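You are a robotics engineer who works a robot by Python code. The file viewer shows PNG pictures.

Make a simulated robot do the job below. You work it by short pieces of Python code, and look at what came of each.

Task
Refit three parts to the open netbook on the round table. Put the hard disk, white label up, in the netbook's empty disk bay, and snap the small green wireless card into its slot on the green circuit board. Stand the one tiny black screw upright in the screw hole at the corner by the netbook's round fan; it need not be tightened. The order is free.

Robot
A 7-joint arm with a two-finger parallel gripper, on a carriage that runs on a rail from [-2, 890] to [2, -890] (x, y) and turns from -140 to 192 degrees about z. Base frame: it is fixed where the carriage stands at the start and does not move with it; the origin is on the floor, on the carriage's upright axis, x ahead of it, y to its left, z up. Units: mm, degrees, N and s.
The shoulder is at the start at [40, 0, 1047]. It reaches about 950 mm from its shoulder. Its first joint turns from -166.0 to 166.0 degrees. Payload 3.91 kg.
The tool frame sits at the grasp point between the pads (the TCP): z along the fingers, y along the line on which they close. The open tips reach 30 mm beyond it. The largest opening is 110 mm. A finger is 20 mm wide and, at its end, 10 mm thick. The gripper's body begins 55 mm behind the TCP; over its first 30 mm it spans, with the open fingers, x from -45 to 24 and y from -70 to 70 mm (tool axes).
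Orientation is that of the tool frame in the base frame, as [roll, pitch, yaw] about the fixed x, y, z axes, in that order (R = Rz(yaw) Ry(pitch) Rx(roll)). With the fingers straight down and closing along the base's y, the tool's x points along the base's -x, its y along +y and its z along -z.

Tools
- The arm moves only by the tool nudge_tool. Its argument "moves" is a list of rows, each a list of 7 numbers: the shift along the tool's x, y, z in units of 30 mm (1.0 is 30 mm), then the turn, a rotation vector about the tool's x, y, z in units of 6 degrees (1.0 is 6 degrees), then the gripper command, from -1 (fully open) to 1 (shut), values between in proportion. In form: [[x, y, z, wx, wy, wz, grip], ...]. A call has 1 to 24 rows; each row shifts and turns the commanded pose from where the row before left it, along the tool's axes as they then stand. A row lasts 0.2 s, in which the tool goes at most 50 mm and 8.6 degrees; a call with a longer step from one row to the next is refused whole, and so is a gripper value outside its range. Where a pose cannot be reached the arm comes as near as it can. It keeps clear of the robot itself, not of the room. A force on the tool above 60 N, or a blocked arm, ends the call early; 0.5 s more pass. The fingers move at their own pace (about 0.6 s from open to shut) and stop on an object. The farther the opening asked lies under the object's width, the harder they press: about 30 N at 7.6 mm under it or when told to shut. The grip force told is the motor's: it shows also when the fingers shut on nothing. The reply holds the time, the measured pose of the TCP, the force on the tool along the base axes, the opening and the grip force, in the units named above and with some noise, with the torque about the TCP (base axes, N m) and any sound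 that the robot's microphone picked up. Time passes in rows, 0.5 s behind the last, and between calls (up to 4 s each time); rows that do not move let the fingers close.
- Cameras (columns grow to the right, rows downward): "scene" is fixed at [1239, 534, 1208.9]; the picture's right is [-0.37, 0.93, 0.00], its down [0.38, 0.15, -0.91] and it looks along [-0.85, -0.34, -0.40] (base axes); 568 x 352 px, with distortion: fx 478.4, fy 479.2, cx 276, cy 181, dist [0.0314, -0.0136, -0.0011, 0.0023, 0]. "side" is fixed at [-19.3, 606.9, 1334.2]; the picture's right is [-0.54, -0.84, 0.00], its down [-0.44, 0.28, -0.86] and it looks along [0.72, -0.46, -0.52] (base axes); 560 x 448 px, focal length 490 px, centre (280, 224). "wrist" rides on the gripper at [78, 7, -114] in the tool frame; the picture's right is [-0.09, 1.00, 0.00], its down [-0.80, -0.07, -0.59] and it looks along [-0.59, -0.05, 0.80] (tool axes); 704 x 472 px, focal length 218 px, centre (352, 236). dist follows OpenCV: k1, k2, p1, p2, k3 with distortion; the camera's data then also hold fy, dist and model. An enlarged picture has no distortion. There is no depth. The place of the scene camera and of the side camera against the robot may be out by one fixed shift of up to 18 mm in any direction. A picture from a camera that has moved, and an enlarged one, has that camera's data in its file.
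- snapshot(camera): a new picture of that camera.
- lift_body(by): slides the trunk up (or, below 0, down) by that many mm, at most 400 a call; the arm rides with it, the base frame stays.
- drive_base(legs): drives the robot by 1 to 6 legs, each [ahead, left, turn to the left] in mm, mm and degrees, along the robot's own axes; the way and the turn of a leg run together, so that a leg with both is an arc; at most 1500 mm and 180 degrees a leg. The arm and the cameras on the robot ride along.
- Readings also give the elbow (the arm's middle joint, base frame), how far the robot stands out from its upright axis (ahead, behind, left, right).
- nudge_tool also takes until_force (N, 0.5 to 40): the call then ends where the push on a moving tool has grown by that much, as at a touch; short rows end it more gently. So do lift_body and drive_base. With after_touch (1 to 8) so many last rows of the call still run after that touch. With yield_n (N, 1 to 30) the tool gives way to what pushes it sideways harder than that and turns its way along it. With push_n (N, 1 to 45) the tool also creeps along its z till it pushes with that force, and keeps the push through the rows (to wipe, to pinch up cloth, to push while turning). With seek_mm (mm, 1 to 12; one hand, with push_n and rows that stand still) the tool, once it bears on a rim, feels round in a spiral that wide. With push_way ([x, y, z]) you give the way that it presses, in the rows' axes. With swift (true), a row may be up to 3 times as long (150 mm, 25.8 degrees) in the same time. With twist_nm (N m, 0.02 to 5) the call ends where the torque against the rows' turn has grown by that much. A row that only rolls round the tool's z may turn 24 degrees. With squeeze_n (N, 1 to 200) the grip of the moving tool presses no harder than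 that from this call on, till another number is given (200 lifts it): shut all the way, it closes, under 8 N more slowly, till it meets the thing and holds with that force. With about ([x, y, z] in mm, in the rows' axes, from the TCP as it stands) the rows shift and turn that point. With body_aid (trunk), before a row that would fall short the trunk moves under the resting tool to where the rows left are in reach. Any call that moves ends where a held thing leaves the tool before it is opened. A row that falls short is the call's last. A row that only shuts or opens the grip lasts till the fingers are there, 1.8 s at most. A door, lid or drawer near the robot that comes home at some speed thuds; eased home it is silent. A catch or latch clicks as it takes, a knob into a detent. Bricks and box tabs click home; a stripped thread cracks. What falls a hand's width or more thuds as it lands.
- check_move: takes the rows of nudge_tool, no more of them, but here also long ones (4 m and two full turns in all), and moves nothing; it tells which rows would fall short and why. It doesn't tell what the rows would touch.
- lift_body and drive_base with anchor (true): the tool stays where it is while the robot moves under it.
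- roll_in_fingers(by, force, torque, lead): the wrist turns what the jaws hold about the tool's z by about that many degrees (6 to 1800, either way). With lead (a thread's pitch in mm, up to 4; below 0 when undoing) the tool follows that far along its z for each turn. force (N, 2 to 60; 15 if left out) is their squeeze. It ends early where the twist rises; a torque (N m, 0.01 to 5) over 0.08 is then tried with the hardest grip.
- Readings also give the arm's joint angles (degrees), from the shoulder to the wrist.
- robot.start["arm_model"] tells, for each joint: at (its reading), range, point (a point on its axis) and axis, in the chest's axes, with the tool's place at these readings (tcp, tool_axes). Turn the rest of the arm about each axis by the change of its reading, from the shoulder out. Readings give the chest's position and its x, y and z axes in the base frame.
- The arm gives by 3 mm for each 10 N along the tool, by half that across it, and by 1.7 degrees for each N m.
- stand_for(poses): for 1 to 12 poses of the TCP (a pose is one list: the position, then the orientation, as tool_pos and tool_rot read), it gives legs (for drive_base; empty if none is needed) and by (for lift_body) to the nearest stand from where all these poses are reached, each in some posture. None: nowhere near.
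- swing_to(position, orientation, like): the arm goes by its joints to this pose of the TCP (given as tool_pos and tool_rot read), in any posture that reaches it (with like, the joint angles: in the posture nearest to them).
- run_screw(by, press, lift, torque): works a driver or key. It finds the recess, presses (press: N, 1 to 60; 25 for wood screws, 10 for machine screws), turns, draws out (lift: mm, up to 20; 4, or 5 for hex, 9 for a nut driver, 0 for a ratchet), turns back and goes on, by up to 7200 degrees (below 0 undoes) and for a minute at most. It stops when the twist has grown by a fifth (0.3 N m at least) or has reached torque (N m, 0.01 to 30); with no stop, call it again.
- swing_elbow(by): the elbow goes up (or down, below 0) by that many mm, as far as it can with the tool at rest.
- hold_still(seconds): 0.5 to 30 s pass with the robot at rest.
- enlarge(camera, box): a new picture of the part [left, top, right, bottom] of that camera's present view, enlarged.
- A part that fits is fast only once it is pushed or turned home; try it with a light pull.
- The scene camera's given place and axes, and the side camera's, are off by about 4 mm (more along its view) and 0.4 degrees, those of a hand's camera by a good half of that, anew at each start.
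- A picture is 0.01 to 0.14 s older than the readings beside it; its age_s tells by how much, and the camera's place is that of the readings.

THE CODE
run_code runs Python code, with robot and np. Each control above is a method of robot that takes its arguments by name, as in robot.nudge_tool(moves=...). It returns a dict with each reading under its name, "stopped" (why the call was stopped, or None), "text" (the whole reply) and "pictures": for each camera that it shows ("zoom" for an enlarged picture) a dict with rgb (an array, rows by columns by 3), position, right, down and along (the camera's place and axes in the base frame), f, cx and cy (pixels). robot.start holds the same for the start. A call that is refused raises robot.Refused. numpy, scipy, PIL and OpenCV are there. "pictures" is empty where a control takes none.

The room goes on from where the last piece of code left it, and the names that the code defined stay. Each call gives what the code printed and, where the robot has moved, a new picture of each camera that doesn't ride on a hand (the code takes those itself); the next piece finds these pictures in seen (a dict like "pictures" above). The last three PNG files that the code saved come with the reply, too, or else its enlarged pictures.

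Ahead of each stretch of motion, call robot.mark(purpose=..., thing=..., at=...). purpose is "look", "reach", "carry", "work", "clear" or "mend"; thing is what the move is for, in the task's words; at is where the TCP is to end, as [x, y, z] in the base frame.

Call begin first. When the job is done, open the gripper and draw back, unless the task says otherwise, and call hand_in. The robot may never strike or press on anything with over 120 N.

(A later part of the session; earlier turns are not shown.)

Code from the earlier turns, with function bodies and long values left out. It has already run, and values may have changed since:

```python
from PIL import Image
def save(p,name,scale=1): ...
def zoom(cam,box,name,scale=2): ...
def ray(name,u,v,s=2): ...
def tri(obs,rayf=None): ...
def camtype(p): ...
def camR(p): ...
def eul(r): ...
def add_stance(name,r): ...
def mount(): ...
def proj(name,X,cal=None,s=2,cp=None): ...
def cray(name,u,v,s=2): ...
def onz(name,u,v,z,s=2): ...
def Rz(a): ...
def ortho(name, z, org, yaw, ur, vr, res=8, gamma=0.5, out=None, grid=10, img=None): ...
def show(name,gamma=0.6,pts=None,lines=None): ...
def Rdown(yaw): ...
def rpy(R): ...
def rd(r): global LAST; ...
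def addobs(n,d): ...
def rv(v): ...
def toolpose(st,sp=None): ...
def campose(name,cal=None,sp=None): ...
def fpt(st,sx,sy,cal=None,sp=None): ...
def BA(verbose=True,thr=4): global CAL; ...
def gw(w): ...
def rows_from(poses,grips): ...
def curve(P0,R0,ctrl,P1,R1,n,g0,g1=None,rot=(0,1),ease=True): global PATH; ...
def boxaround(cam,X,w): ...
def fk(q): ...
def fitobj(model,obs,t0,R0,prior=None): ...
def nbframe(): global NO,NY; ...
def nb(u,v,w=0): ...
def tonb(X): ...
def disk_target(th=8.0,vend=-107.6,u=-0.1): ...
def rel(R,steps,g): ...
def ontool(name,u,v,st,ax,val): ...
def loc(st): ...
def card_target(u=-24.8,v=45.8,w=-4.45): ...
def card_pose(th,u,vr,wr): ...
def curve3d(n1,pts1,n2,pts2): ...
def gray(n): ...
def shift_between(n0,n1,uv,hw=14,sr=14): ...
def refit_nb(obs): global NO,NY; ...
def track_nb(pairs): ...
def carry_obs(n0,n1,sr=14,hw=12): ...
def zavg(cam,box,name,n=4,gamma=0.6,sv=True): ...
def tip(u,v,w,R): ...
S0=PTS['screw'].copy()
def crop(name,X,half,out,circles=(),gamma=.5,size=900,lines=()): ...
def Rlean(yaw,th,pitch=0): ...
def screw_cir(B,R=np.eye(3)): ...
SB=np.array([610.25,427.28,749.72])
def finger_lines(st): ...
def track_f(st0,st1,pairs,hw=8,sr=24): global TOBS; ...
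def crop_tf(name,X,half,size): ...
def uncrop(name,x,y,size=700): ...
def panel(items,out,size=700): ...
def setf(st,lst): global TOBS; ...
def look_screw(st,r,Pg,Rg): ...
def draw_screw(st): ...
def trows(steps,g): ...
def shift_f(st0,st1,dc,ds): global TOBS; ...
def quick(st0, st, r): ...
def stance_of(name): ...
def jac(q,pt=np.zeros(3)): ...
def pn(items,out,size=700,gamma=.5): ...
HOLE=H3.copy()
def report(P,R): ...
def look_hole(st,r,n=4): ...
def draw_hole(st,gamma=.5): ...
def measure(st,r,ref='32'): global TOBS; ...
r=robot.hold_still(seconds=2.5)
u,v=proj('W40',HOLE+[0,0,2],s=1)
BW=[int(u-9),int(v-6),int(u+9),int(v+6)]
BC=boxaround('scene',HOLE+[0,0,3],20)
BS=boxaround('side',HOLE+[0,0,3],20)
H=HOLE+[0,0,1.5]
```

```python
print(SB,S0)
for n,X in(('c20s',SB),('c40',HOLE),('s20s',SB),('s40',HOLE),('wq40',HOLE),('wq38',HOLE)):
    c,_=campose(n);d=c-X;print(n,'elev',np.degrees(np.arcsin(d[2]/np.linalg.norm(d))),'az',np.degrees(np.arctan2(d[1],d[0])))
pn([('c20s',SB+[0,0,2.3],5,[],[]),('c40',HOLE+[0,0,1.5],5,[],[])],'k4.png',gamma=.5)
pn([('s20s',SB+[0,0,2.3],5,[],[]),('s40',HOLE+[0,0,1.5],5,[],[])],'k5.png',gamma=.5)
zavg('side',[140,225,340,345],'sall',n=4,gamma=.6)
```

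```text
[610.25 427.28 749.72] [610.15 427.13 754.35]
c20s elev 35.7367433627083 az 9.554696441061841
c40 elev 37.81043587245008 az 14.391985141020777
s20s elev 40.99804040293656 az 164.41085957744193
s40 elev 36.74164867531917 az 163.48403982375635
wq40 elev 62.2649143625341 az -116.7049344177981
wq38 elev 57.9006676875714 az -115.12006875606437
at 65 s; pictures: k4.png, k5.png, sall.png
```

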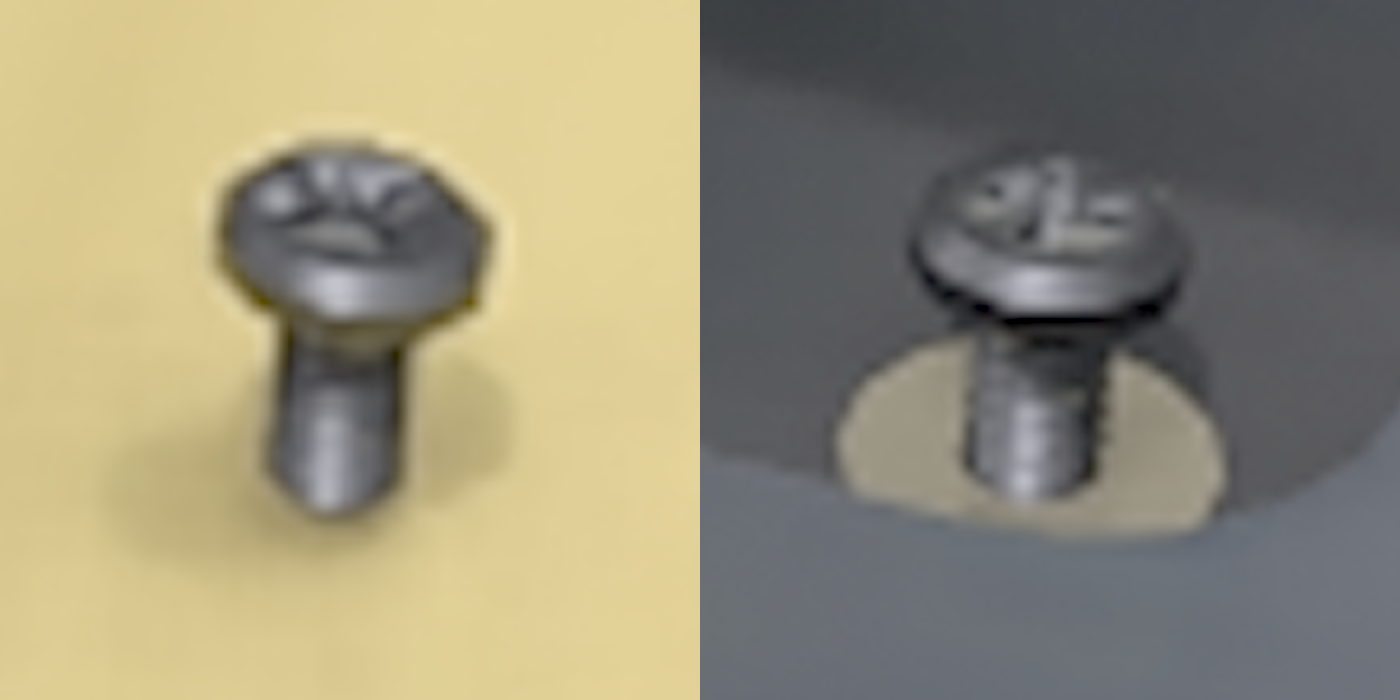

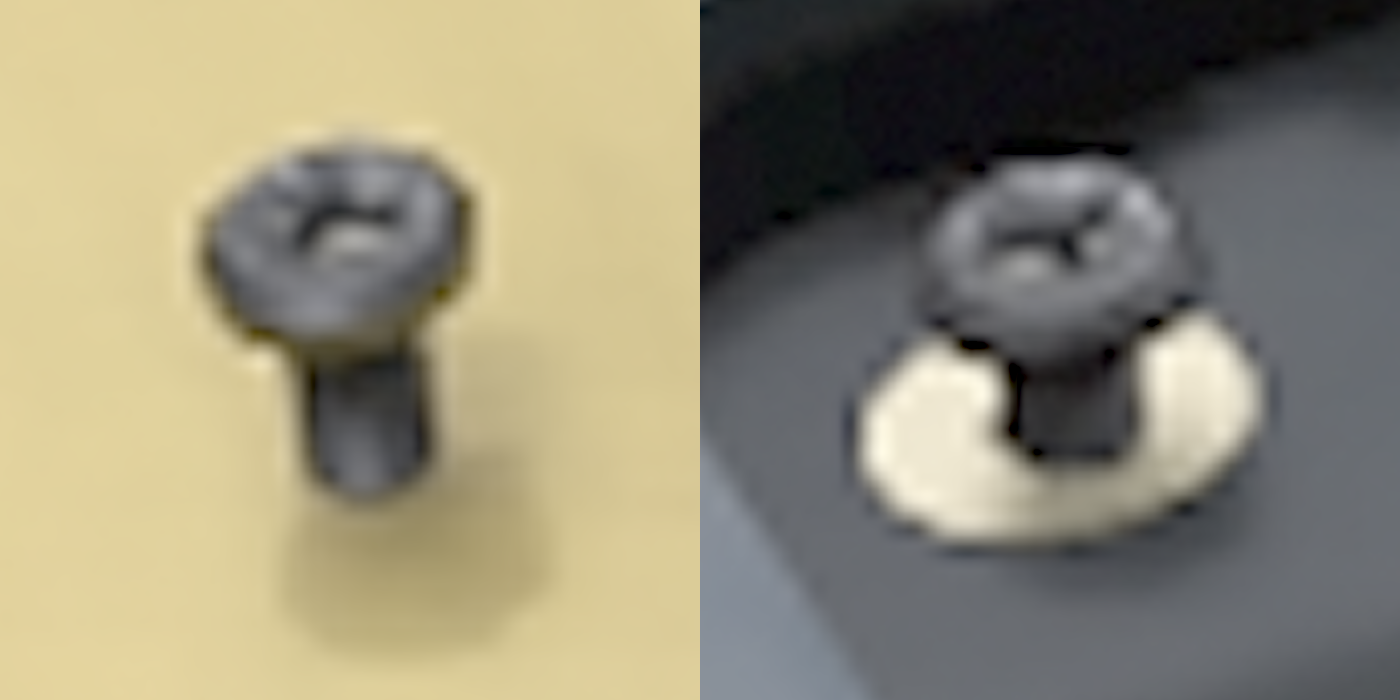

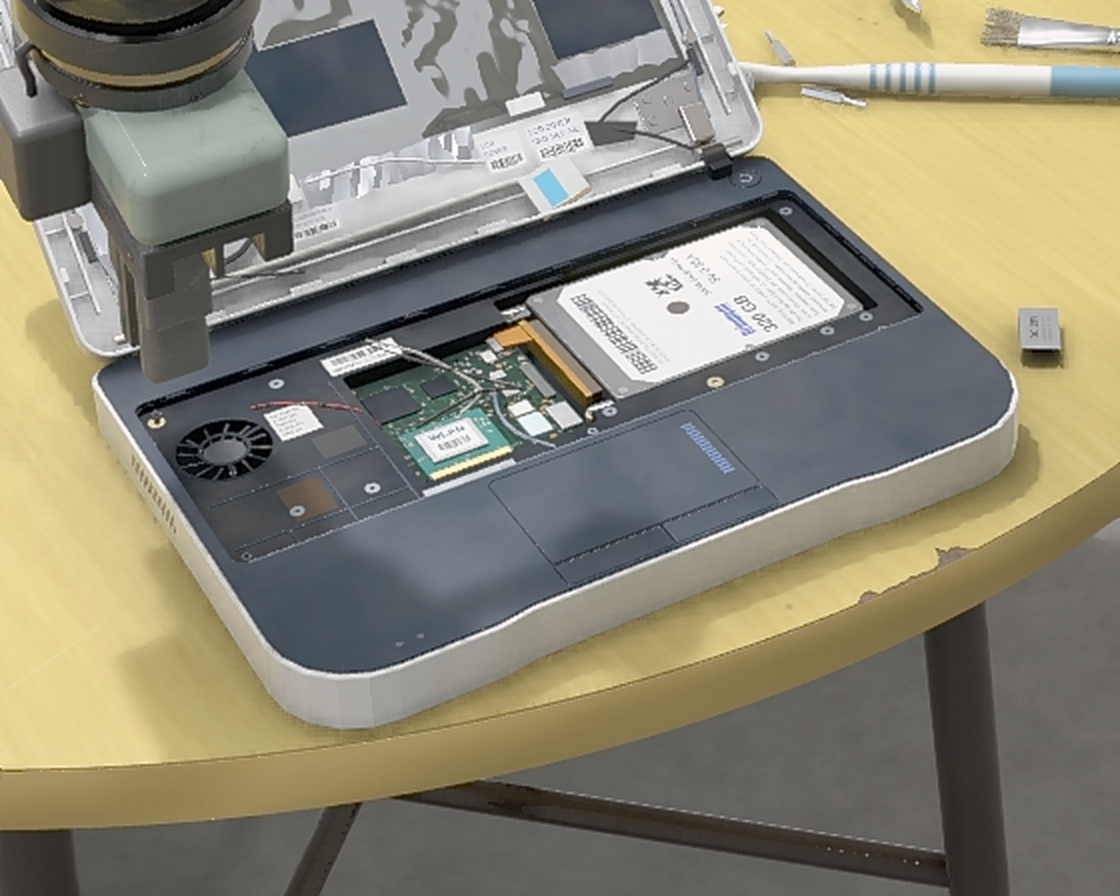

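```python
P40,R40=toolpose('40')
steps=[[-2,0,10],[-8,0,22],[-16,0,30],[-22,0,30],[-20,0,22],[-10,0,10],[-2,0,2]]
gs=[gw(7),gw(7),gw(35),gw(75),-1,-1,-1]
rows=[rel(R40,[s],g)[0] for s,g in zip(steps,gs)]
c=robot.check_move(moves=rows);print(c['text'])
```

```text
every row is in reach
at 65 s; pictures: scene, side
```

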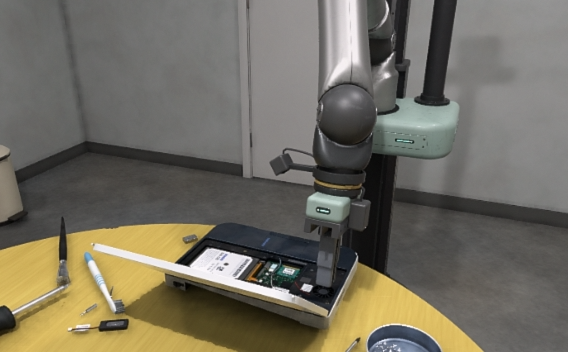

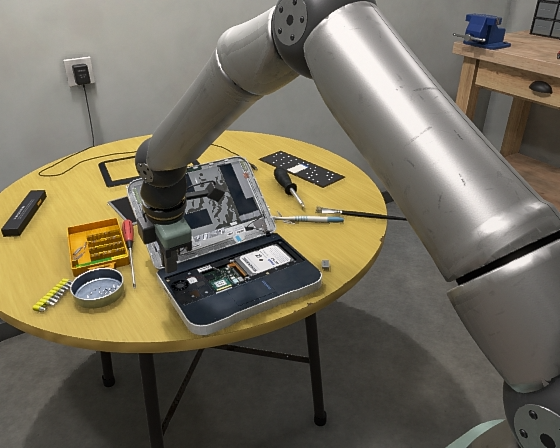

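```python
zavg('side',[200,260,250,300],'e1',n=6,gamma=.6)
zavg('scene',[245,252,310,292],'e2',n=6,gamma=.6)
zavg('scene',[180,235,270,291],'e3',n=6,gamma=.6)
```

```text
at 65 s; pictures: e1.png, e2.png, e3.png
```

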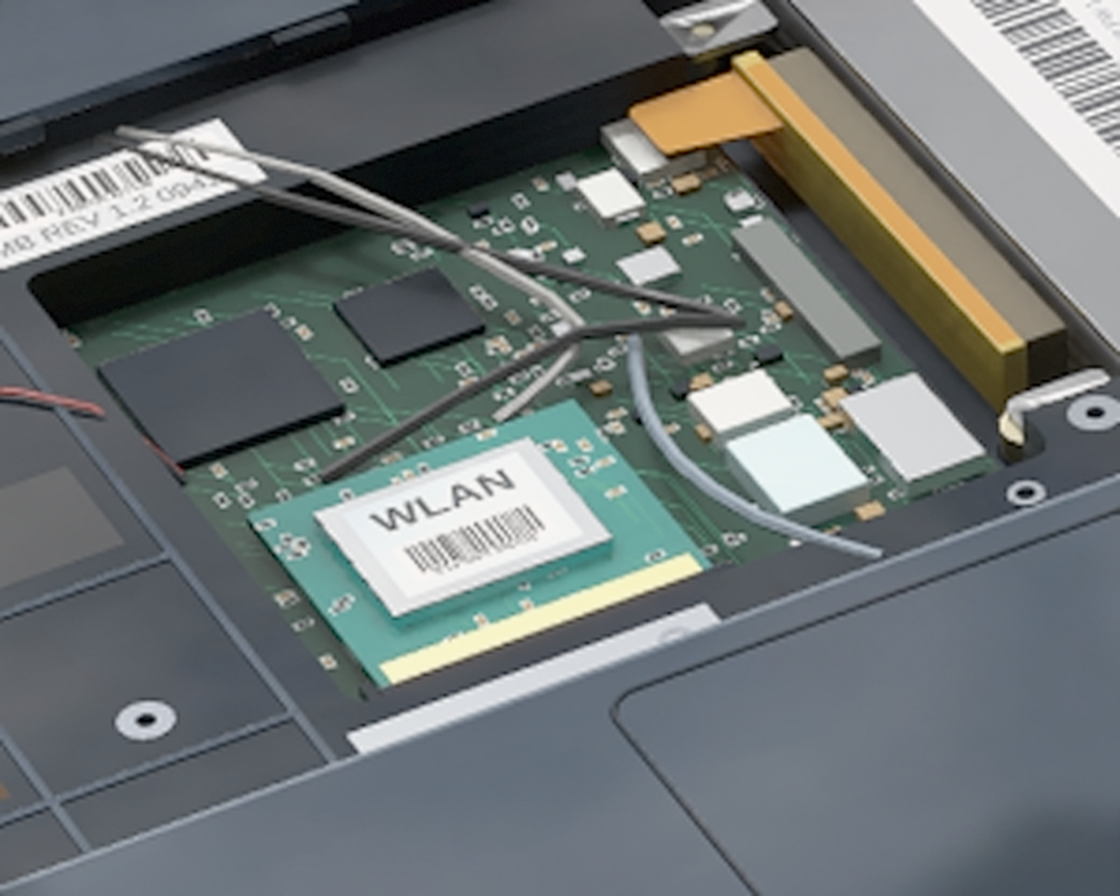

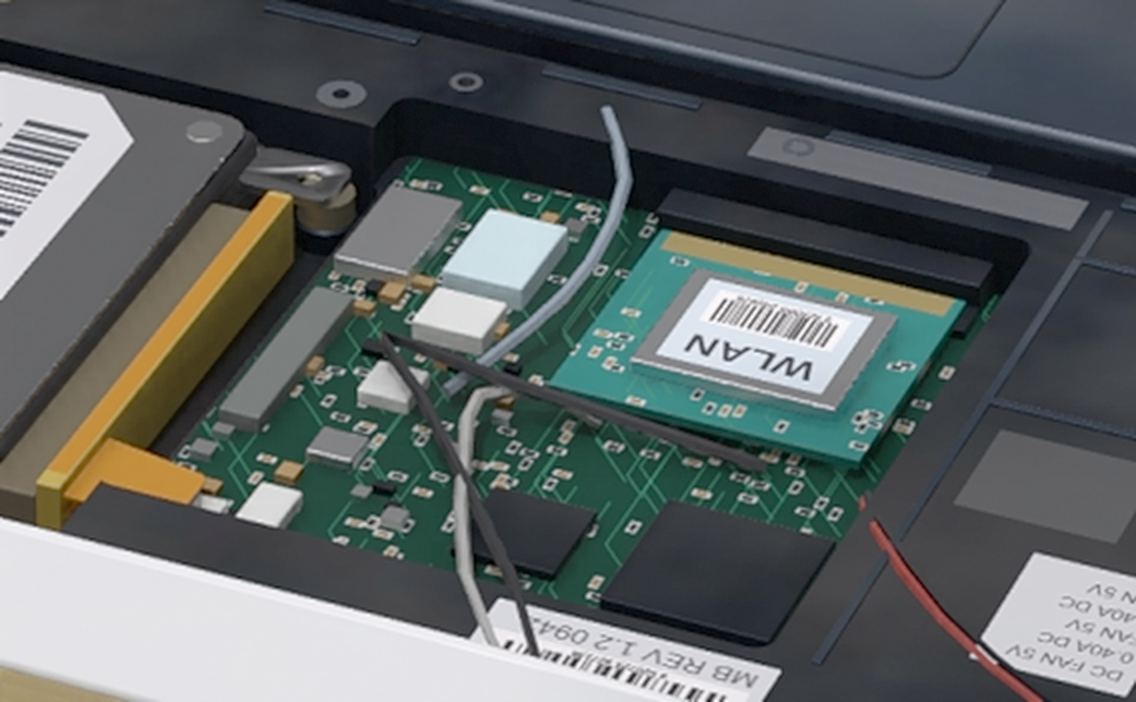

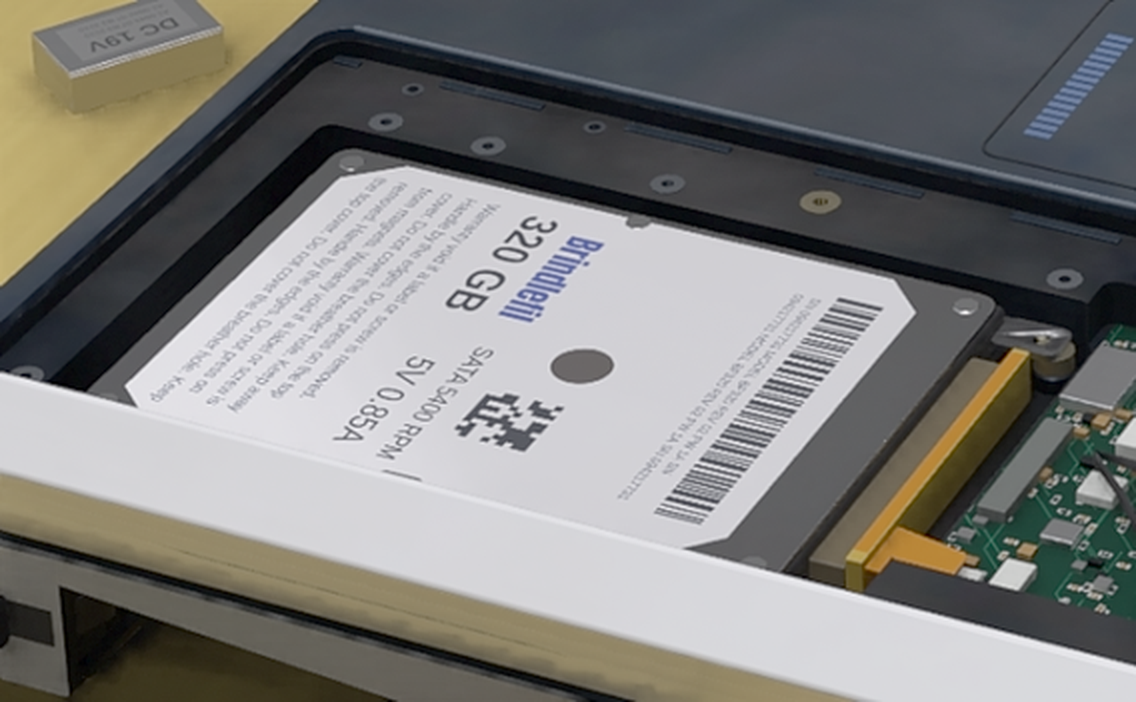

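```python
robot.mark(purpose='clear',thing='tiny black screw',at=[float(a) for a in P40+np.sum(steps,0)])
r=robot.nudge_tool(moves=rows);rd(r)
zavg('scene',BC,'c41',n=8,sv=False)
zavg('side',BS,'s41',n=8,sv=False)
pn([('c41',H,8,[],[]),('s41',H,8,[],[])],'k4.png',gamma=.5)
ims=[]
for cam in('side','scene'):
    a=np.asarray(robot.start['pictures'][cam]['rgb'],np.uint8);b=np.asarray(robot.snapshot(camera=cam)['pictures'][cam]['rgb'],np.uint8)
    I=Image.fromarray(np.hstack([a,b]));I=I.resize((int(I.width*1.4),int(I.height*1.4)),Image.LANCZOS);I.save('cmp_'+cam+'.png')
```

```text
clock: 66.2
tool_pos: [596.4, 387.1, 954.9]
tool_rot: [-167.4, -0.7, -91.0]
wrist_force: [-0.1, 0.5, 0.0]
wrist_torque: [-0.03, -0.01, -0.02]
grip_width: 109.8
grasp_force: 0.2
joint angles: [5.0, 30.8, 20.0, 100.0, -21.0, 40.2, -63.0]
elbow: [267.0, 291.2, 1349.4]
joints allow a turn about the tool's z of: [300.0, -140.0]
trunk travel left (down, up): [-488.0, 102.0]
robot x, y, heading: [2.4, 301.5, -0.2]
stands out: [669.0, 209.0, 801.0, 1400.0]
chest position: [-1.2, 300.0, 1042.8]
chest axes: [[1.0, -0.0015, 0.0001], [0.0015, 1.0, 0.0], [-0.0001, 0.0, 1.0]]
at 66 s; pictures: scene, side, k4.png, cmp_side.png, cmp_scene.png
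```

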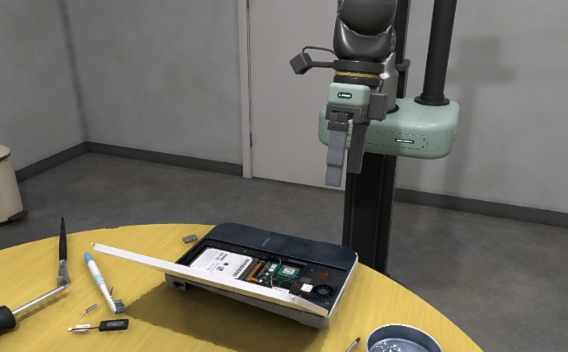

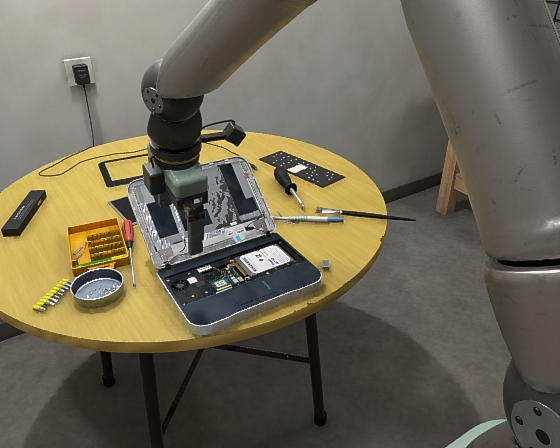

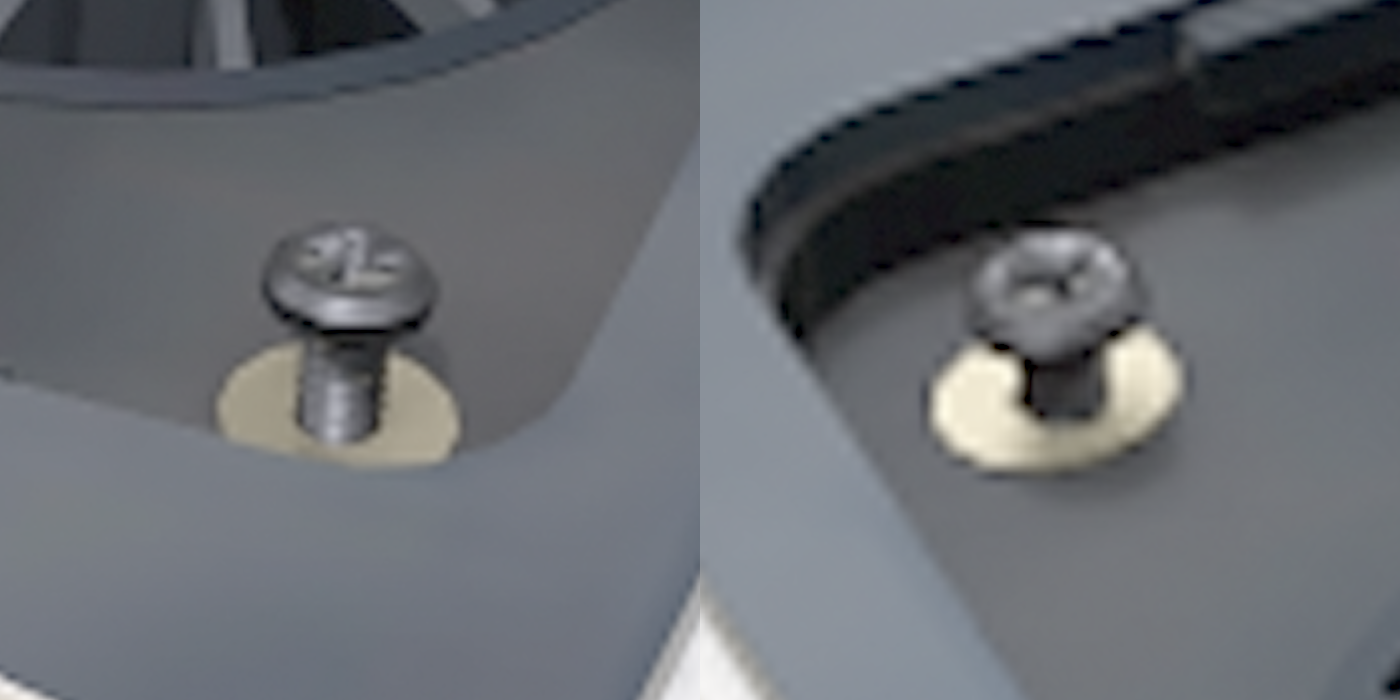

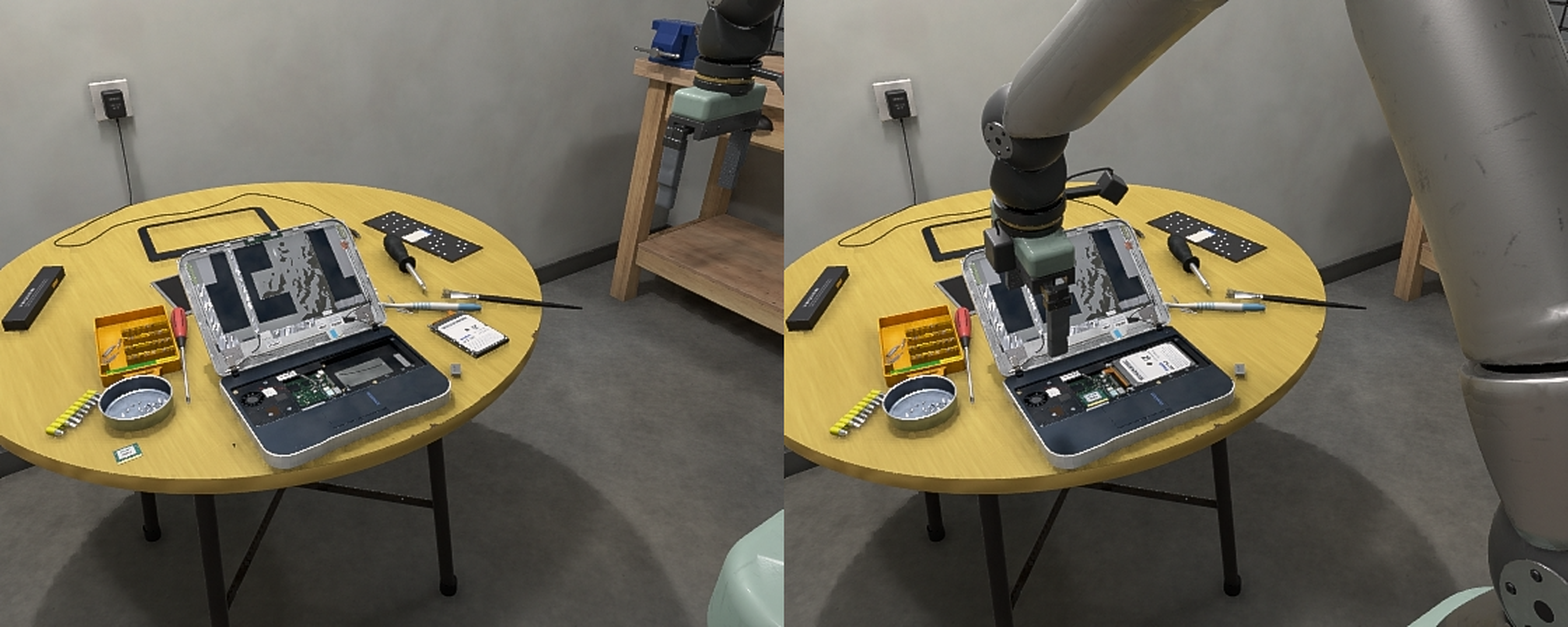

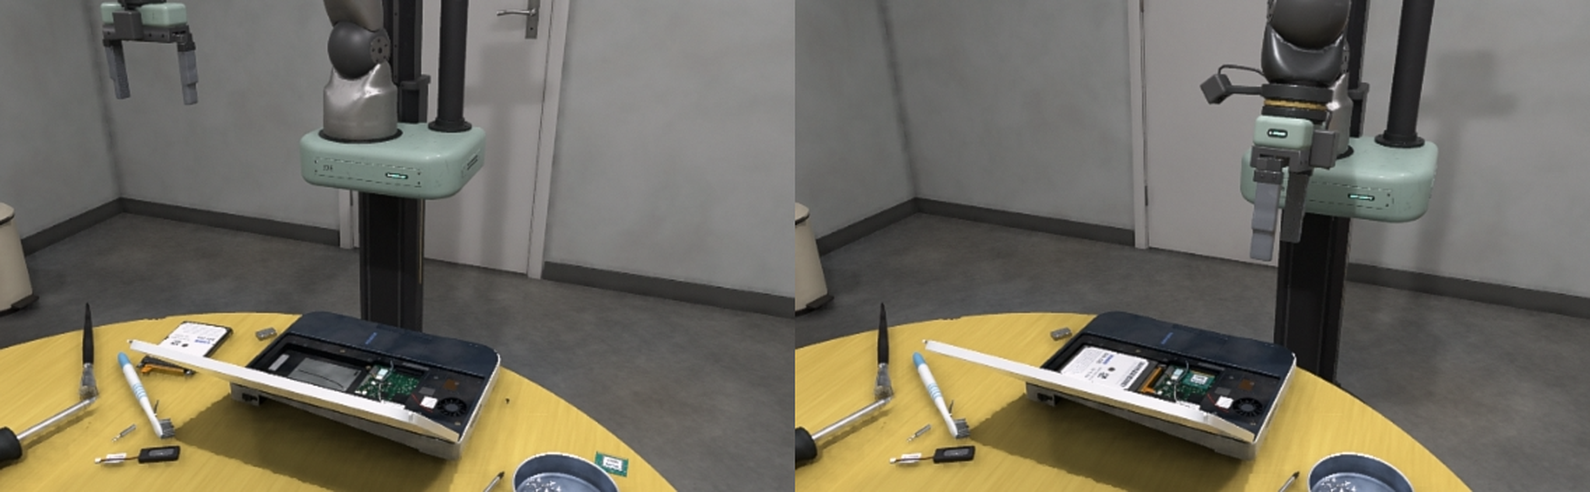

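Request:
hand_in()

```text
Handed in.
```

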